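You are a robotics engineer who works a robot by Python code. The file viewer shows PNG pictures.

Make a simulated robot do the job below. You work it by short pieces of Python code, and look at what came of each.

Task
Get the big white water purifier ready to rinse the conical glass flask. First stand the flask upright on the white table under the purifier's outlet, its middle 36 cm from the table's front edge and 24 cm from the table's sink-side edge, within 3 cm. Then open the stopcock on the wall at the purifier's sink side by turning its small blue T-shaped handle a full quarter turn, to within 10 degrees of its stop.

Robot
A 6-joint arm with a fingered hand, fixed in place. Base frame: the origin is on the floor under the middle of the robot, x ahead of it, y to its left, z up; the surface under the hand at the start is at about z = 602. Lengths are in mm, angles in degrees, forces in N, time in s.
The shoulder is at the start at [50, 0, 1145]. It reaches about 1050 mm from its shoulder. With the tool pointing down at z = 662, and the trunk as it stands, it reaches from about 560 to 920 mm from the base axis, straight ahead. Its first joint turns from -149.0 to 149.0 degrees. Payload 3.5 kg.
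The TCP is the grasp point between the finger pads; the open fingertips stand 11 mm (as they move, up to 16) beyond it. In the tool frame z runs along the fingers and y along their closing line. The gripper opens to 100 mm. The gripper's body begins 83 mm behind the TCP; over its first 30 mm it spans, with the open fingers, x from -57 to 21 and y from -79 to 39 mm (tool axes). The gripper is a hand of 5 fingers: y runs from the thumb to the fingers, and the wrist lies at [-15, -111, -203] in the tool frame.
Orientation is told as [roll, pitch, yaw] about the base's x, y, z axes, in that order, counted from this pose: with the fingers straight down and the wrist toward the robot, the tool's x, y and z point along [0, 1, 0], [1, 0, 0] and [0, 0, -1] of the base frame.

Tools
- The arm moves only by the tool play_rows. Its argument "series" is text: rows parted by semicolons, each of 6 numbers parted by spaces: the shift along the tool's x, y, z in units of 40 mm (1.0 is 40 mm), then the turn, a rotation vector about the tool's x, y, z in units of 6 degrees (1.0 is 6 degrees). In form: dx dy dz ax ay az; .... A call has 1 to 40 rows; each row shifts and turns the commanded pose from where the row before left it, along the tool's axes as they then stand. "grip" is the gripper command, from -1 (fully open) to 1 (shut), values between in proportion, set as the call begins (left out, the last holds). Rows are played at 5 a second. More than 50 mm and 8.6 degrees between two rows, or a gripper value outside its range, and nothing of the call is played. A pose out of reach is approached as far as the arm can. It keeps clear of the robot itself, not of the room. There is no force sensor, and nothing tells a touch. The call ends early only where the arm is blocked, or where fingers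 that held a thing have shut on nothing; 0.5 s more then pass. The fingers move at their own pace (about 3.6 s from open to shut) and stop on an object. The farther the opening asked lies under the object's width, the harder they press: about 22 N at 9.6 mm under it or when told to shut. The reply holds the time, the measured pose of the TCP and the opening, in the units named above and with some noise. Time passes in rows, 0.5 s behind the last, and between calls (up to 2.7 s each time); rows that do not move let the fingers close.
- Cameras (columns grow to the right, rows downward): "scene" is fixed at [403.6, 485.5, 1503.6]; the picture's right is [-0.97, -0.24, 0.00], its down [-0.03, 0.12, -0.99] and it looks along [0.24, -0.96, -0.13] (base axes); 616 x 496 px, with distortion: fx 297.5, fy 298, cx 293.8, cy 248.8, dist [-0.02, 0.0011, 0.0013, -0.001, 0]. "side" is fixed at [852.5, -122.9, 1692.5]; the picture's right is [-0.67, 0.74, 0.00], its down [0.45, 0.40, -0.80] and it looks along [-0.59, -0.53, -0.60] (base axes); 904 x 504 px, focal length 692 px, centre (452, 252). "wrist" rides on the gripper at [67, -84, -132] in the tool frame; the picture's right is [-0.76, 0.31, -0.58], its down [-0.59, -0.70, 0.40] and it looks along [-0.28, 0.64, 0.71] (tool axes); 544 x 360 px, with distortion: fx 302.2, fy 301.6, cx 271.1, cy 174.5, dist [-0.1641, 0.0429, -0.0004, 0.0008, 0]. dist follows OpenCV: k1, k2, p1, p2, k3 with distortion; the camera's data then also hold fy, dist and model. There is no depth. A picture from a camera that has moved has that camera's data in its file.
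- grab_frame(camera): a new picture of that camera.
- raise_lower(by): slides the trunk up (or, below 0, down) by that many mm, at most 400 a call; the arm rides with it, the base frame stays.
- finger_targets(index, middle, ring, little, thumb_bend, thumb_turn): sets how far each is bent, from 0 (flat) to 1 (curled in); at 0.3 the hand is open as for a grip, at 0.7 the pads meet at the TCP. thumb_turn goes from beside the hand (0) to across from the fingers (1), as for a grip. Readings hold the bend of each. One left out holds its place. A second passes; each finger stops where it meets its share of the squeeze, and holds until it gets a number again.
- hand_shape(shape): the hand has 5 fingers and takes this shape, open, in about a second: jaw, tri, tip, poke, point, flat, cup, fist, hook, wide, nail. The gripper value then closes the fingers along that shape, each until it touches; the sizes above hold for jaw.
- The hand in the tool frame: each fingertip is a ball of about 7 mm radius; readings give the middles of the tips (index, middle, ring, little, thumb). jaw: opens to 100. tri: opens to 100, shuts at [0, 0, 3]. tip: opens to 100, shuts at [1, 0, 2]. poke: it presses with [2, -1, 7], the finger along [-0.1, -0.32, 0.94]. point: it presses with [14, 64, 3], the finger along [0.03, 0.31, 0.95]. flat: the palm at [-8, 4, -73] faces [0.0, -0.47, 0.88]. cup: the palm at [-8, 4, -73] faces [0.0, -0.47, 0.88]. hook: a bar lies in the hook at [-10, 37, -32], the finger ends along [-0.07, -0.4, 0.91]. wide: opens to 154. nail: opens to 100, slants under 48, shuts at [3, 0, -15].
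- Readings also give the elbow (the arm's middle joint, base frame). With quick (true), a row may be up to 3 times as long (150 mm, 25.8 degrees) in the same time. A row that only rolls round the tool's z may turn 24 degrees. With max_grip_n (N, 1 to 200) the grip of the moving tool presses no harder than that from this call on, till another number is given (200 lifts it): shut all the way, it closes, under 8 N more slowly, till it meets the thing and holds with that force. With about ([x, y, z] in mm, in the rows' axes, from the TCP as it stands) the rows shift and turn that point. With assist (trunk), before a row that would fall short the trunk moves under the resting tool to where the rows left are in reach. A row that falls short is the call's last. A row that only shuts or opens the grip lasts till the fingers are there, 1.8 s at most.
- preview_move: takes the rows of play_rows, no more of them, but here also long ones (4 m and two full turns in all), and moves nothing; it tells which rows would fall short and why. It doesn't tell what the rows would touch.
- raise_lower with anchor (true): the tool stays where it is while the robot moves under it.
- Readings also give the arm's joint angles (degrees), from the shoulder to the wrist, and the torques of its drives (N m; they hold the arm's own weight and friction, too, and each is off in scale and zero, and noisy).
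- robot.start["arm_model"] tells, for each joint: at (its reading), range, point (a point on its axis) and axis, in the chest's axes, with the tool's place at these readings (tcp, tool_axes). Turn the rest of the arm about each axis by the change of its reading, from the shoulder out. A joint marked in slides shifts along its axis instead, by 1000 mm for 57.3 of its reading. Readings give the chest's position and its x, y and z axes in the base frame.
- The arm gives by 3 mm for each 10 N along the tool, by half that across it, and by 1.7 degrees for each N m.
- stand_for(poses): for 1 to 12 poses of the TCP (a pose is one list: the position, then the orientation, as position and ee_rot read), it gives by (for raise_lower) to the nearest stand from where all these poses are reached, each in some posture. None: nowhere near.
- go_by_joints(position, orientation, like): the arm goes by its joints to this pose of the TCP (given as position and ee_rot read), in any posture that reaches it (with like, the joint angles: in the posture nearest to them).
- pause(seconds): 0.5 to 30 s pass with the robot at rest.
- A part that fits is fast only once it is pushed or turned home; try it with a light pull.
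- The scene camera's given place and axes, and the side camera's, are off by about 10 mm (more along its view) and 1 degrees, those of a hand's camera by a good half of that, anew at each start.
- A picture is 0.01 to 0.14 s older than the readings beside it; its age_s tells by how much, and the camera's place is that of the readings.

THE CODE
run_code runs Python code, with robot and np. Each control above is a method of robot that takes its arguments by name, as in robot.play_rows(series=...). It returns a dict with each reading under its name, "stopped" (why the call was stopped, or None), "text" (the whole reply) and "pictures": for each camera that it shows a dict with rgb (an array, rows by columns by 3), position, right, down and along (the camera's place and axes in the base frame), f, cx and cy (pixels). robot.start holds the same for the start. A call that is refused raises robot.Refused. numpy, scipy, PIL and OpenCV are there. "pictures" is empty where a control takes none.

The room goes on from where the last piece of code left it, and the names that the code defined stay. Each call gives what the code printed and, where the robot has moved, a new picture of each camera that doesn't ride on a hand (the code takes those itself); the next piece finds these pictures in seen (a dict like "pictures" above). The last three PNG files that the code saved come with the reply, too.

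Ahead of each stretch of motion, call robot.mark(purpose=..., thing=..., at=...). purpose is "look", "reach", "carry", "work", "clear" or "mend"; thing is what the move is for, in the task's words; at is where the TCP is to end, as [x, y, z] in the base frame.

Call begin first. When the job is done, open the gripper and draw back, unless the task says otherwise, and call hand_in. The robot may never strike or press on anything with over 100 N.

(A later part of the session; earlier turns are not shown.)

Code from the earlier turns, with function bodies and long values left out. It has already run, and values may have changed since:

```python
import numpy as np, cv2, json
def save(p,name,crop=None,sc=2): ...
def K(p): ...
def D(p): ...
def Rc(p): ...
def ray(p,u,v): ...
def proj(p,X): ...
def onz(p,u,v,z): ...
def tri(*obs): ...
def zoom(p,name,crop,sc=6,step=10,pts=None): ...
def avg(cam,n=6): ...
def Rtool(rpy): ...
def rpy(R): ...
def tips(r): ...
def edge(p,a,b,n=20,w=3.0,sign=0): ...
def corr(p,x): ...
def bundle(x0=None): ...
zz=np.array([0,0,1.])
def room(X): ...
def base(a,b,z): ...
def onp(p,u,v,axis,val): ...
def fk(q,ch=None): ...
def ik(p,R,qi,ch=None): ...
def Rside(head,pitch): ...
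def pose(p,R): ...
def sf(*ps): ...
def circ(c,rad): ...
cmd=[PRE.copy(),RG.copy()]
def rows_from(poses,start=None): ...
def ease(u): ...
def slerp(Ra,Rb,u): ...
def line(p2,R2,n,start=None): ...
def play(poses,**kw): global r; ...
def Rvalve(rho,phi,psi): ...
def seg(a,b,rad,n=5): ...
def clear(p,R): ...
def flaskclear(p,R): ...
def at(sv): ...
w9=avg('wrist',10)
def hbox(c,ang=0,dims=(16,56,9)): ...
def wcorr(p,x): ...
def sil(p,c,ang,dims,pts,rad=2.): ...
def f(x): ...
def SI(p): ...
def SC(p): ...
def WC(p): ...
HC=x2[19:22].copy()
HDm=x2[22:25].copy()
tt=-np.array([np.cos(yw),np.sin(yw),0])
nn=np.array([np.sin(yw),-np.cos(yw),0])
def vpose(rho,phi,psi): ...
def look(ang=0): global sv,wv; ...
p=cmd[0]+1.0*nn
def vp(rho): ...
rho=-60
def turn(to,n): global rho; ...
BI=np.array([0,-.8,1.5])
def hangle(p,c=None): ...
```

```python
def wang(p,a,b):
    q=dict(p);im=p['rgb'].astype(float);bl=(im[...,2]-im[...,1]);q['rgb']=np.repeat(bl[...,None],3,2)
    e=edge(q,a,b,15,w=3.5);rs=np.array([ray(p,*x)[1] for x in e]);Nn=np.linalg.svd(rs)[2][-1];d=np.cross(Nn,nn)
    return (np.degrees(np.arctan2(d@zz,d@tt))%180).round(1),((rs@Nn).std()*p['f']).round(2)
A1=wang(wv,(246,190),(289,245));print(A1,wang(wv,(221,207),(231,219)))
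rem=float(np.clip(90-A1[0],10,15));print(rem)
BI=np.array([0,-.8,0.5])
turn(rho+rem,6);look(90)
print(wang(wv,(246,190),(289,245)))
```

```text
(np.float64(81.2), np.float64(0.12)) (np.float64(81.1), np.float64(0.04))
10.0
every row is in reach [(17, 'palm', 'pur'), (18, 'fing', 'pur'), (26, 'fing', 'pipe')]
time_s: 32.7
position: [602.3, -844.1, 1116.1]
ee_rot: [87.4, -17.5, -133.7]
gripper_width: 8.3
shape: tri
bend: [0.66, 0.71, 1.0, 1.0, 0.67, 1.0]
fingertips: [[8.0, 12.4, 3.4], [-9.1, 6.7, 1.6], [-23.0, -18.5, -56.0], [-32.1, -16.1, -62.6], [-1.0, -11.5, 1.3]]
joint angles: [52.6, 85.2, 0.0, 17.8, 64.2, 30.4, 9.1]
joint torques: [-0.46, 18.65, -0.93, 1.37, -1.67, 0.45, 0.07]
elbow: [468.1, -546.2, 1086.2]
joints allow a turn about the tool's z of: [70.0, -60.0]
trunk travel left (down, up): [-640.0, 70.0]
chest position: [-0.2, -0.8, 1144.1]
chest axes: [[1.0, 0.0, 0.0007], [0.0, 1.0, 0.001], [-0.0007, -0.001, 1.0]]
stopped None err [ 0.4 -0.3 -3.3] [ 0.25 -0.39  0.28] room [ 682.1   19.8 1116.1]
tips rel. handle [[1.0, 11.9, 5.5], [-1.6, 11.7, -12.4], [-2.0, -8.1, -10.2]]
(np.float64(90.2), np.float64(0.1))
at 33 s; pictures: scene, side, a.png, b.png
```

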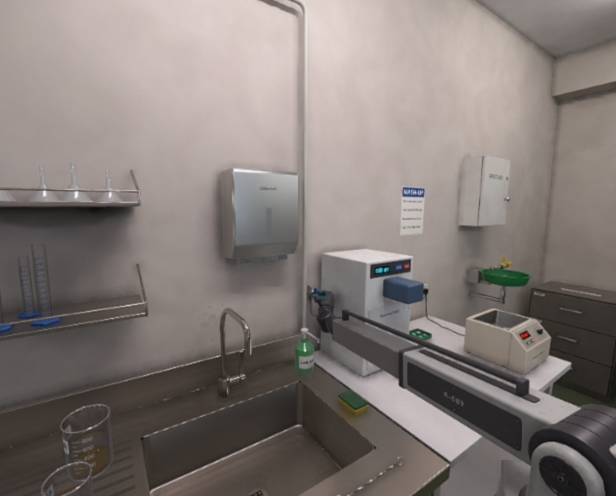

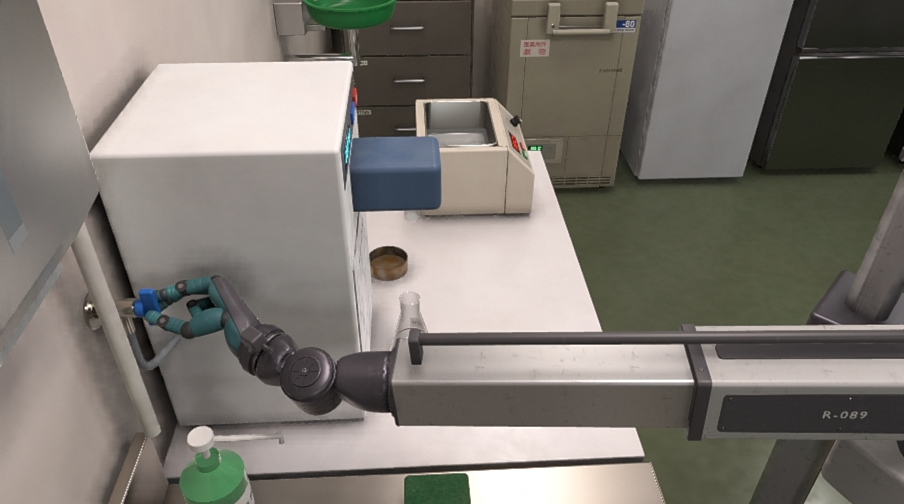

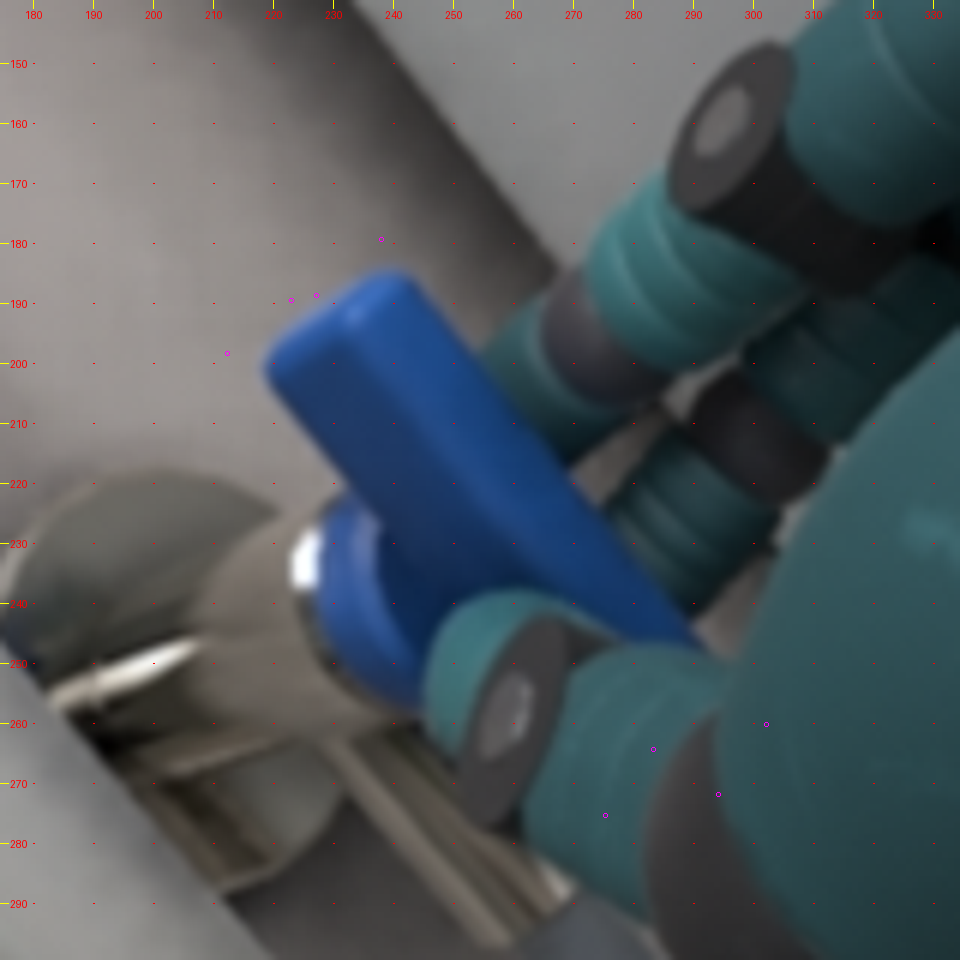

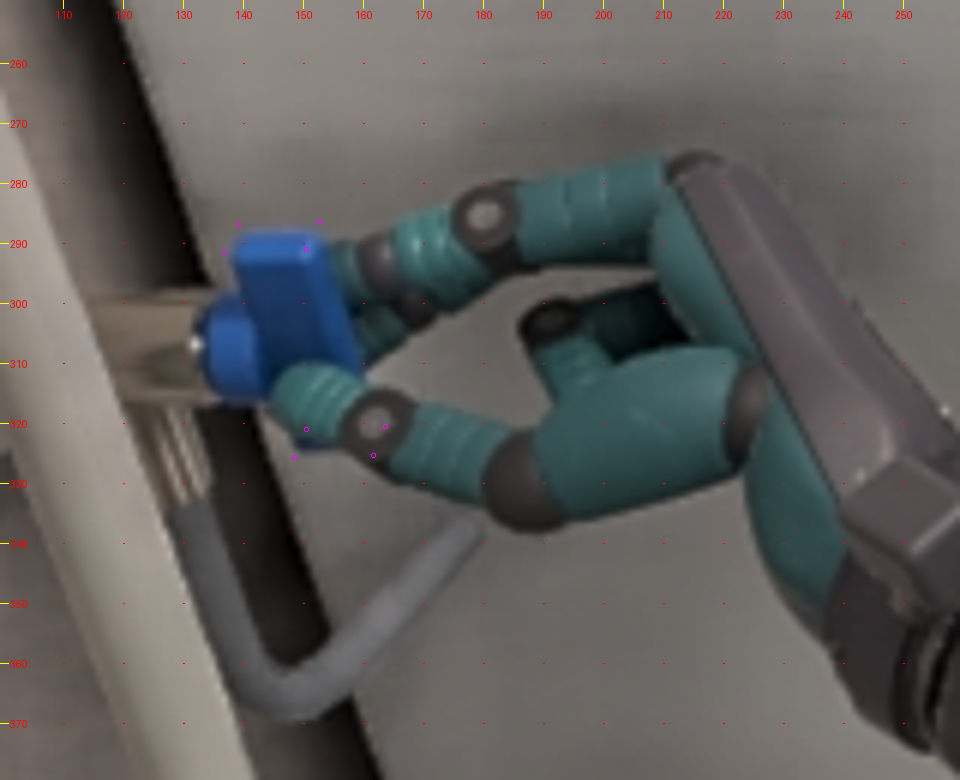

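```python
print('start angle by the same method',wang(WC(w9),(226,212),(256,261)))
END=base(450,-70,1140)
robot.mark(purpose='clear',thing='blue T-shaped handle of the stopcock',at=[float(v) for v in END])
play([(cmd[0],cmd[1])],grip=0.35)
look(90);print(wang(wv,(246,190),(289,245)))
```

```text
start angle by the same method (np.float64(0.1), np.float64(0.08))
time_s: 34.4
position: [601.4, -845.0, 1119.1]
ee_rot: [87.4, -17.5, -133.7]
gripper_width: 34.1
shape: tri
bend: [0.57, 0.57, 0.94, 0.96, 0.56, 1.0]
fingertips: [[8.7, 24.0, 3.6], [-8.1, 22.1, 3.5], [-23.4, -16.9, -41.7], [-33.2, -15.9, -48.8], [-0.1, -24.8, 2.1]]
joint angles: [52.6, 85.3, 0.0, 17.9, 64.4, 30.4, 8.9]
joint torques: [-1.47, 15.18, -1.01, -2.38, -0.91, 0.16, -0.04]
elbow: [467.9, -548.5, 1088.3]
joints allow a turn about the tool's z of: [70.0, -60.0]
trunk travel left (down, up): [-640.0, 70.0]
chest position: [-0.3, -0.7, 1144.1]
chest axes: [[1.0, 0.0, 0.0008], [0.0, 1.0, 0.0008], [-0.0008, -0.0008, 1.0]]
stopped None err [-0.5 -1.2 -0.3] [ 0.25 -0.39  0.28] room [ 682.1   21.  1119.1]
tips rel. handle [[1.5, 24.1, 12.6], [0.7, 27.3, -3.9], [-1.4, -19.8, -10.3]]
(np.float64(89.9), np.float64(0.09))
at 34 s; pictures: scene, side, a.png, b.png
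```

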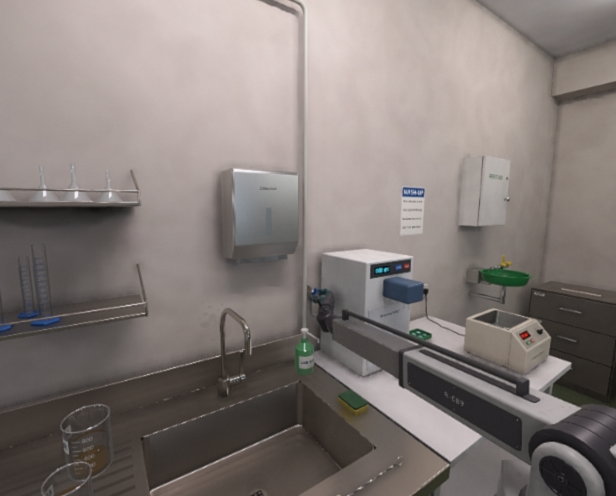

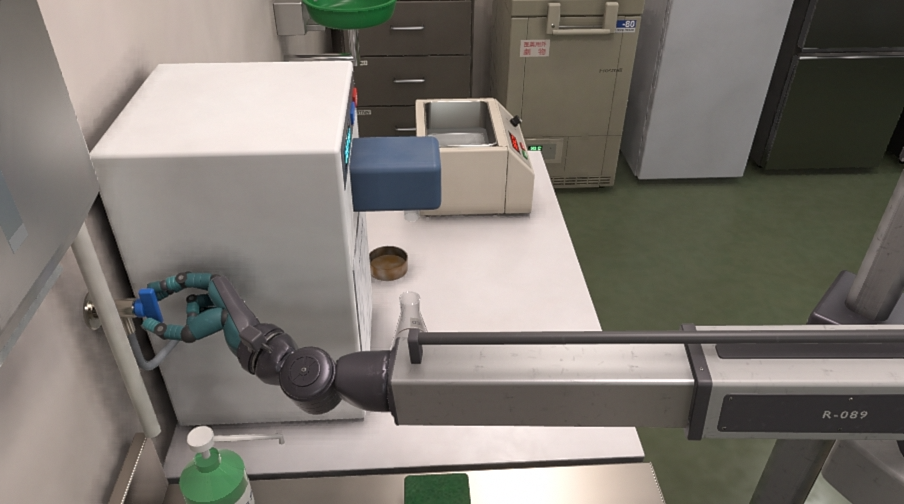

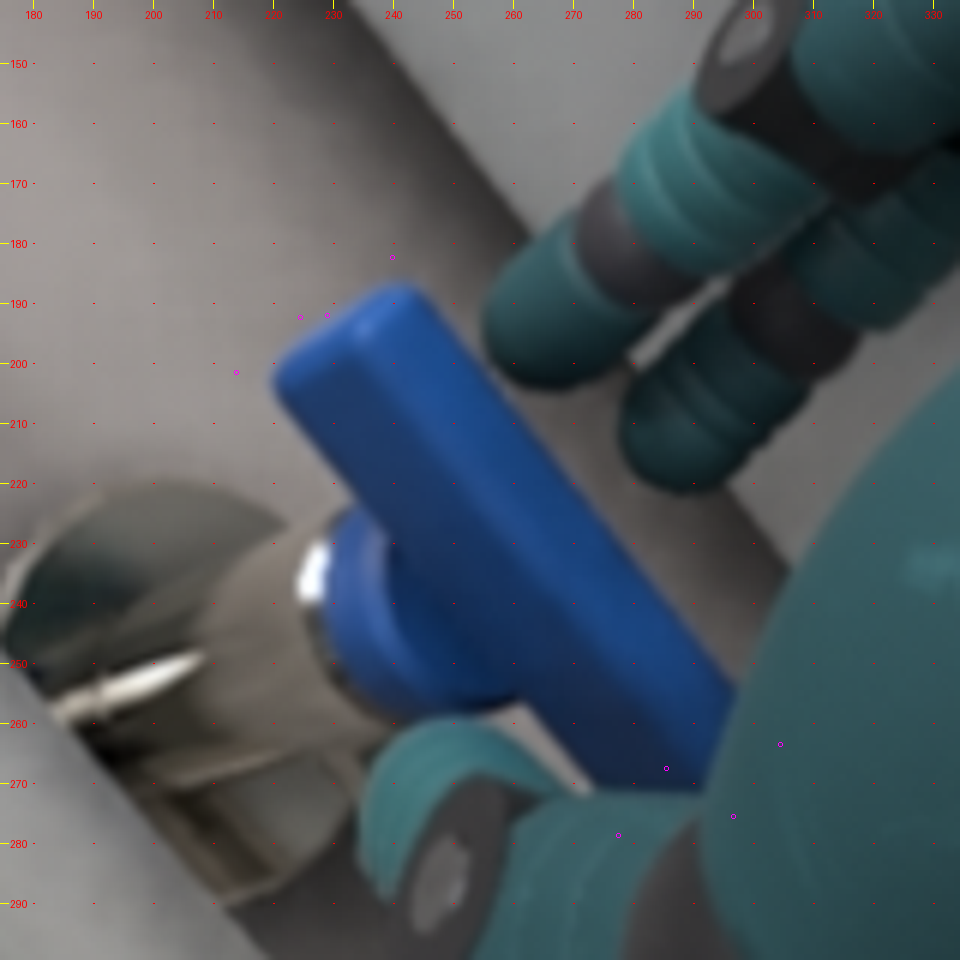

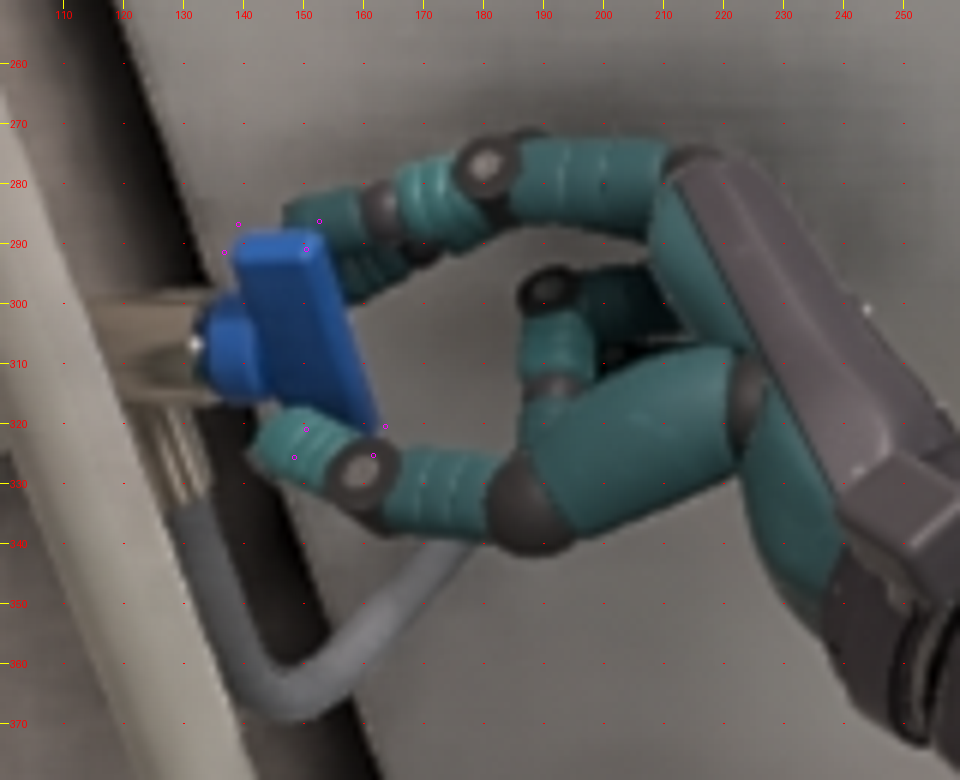

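```python
ps=line(END,cmd[1],10);pv=robot.preview_move(series=rows_from(ps));print(pv['text'],[clear(*x)[0] for x in ps])
assert 'every row is in reach' in pv['text']
play(ps,grip=-1)
sf_=SI(avg('side'));cf=SC(avg('scene'));wf=WC(avg('wrist'))
zoom(sf_,'a.png',(80,260,460,400),3,20,np.vstack([proj(sf_,hbox(HC,90,HDm)),proj(sf_,circ(base(360,240,806),40)),proj(sf_,circ(base(360,240,934),18))]))
zoom(cf,'b.png',(285,240,445,400),6,10,proj(cf,circ(base(360,240,806),40)))
save(wf,'w.png')
```

```text
every row is in reach
fingertips at the last pose, as now bent (base frame): [[491.0, -634.0, 1155.0], [488.0, -637.0, 1138.0], [478.0, -581.0, 1113.0], [470.0, -578.0, 1106.0], [519.0, -602.0, 1132.0]] [(19, 'palm', 'pur'), (26, 'palm', 'pur'), (36, 'palm', 'pur'), (48, 'palm', 'pur'), (62, 'palm', 'pur'), (75, 'palm', 'pur'), (87, 'palm', 'pur'), (101, 'fing', 'pur'), (108, 'fing', 'pur'), (112, 'fing', 'pur')]
time_s: 37.1
position: [503.1, -616.9, 1142.3]
ee_rot: [87.4, -17.5, -133.7]
gripper_width: 99.1
shape: tri
bend: [0.3, 0.3, 0.94, 0.96, 0.28, 0.98]
fingertips: [[8.8, 56.7, 0.2], [-9.9, 57.1, 4.7], [-23.4, -16.9, -41.7], [-33.2, -15.9, -48.8], [-0.4, -58.3, 3.1]]
joint angles: [46.6, 85.6, 0.0, 4.2, 69.0, 35.8, 3.9]
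joint torques: [-1.51, 9.87, -0.96, -1.67, -1.2, 0.08, 0.06]
elbow: [358.1, -327.9, 1109.7]
joints allow a turn about the tool's z of: [80.0, -240.0]
trunk travel left (down, up): [-640.0, 70.0]
chest position: [-0.6, -0.1, 1144.1]
chest axes: [[1.0, 0.0, 0.001], [0.0, 1.0, 0.0003], [-0.001, -0.0003, 1.0]]
stopped None err [ 1.5 -0.4  2.3] [ 0.25 -0.39  0.28] room [ 451.3  -70.8 1142.3]
at 37 s; pictures: scene, side, a.png, b.png, w.png
```

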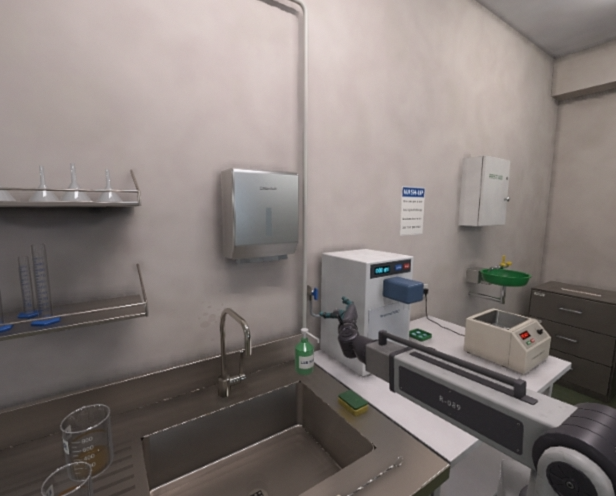

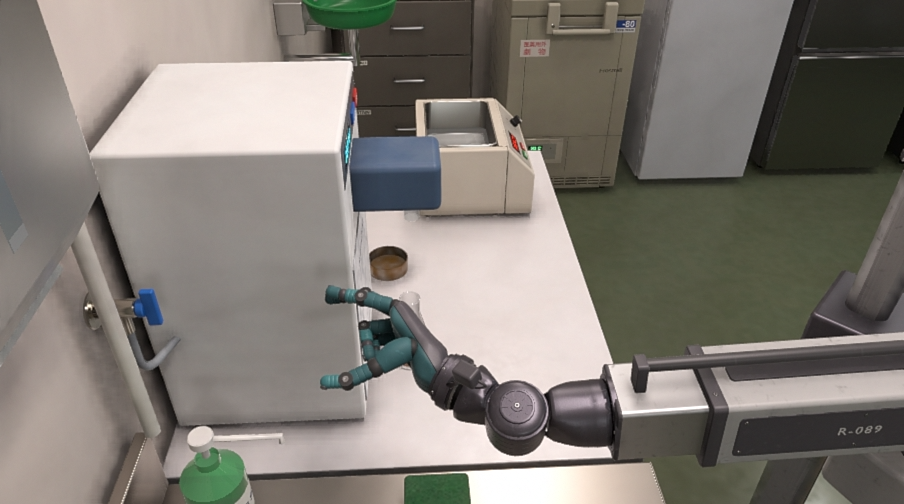

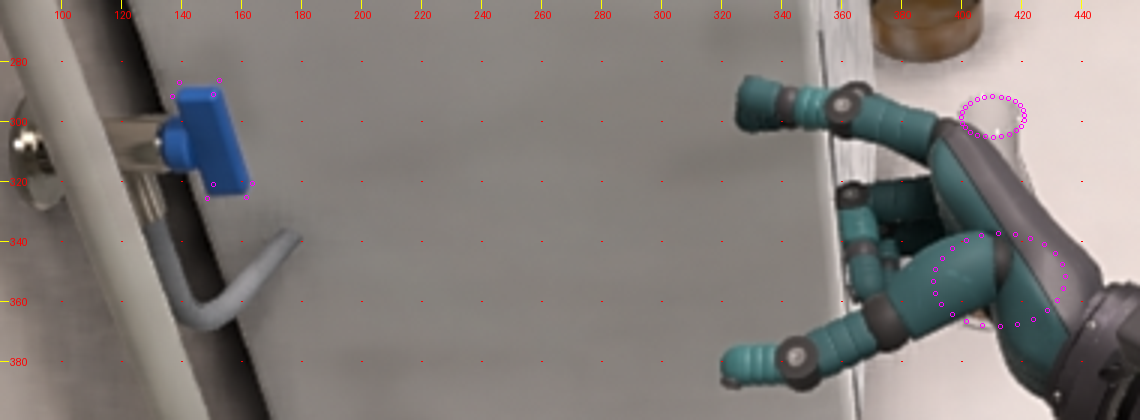

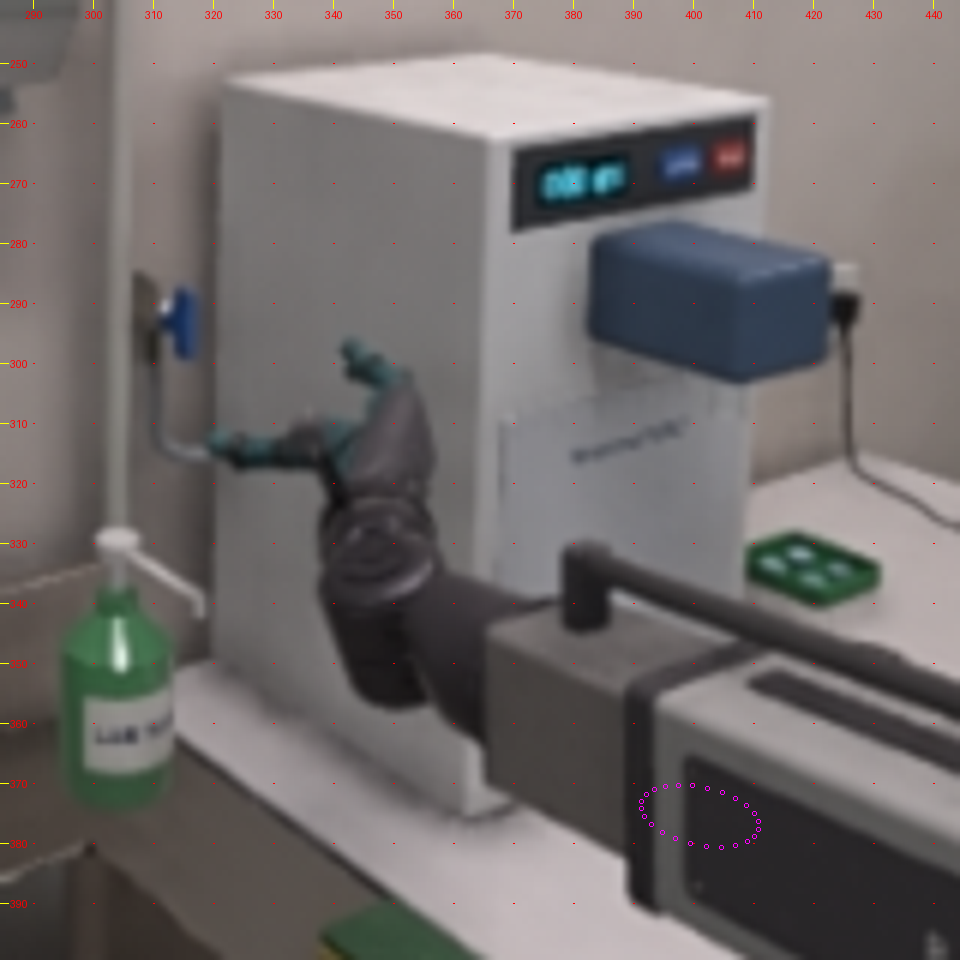

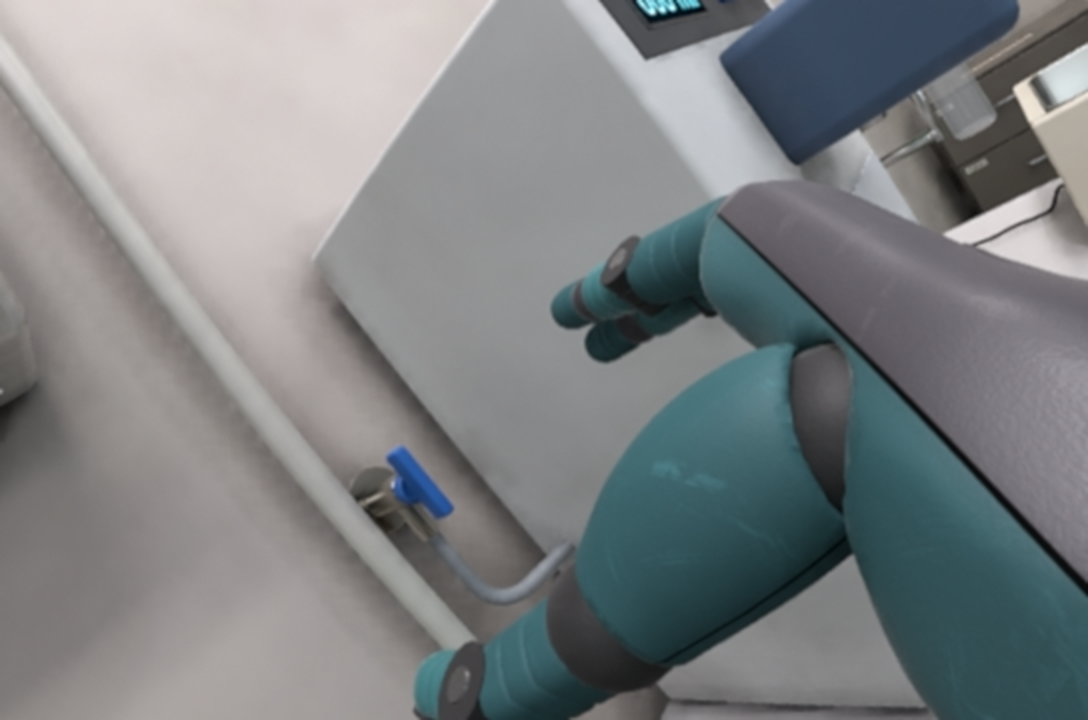

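Request:
hand_in()

```text
Handed in.
```

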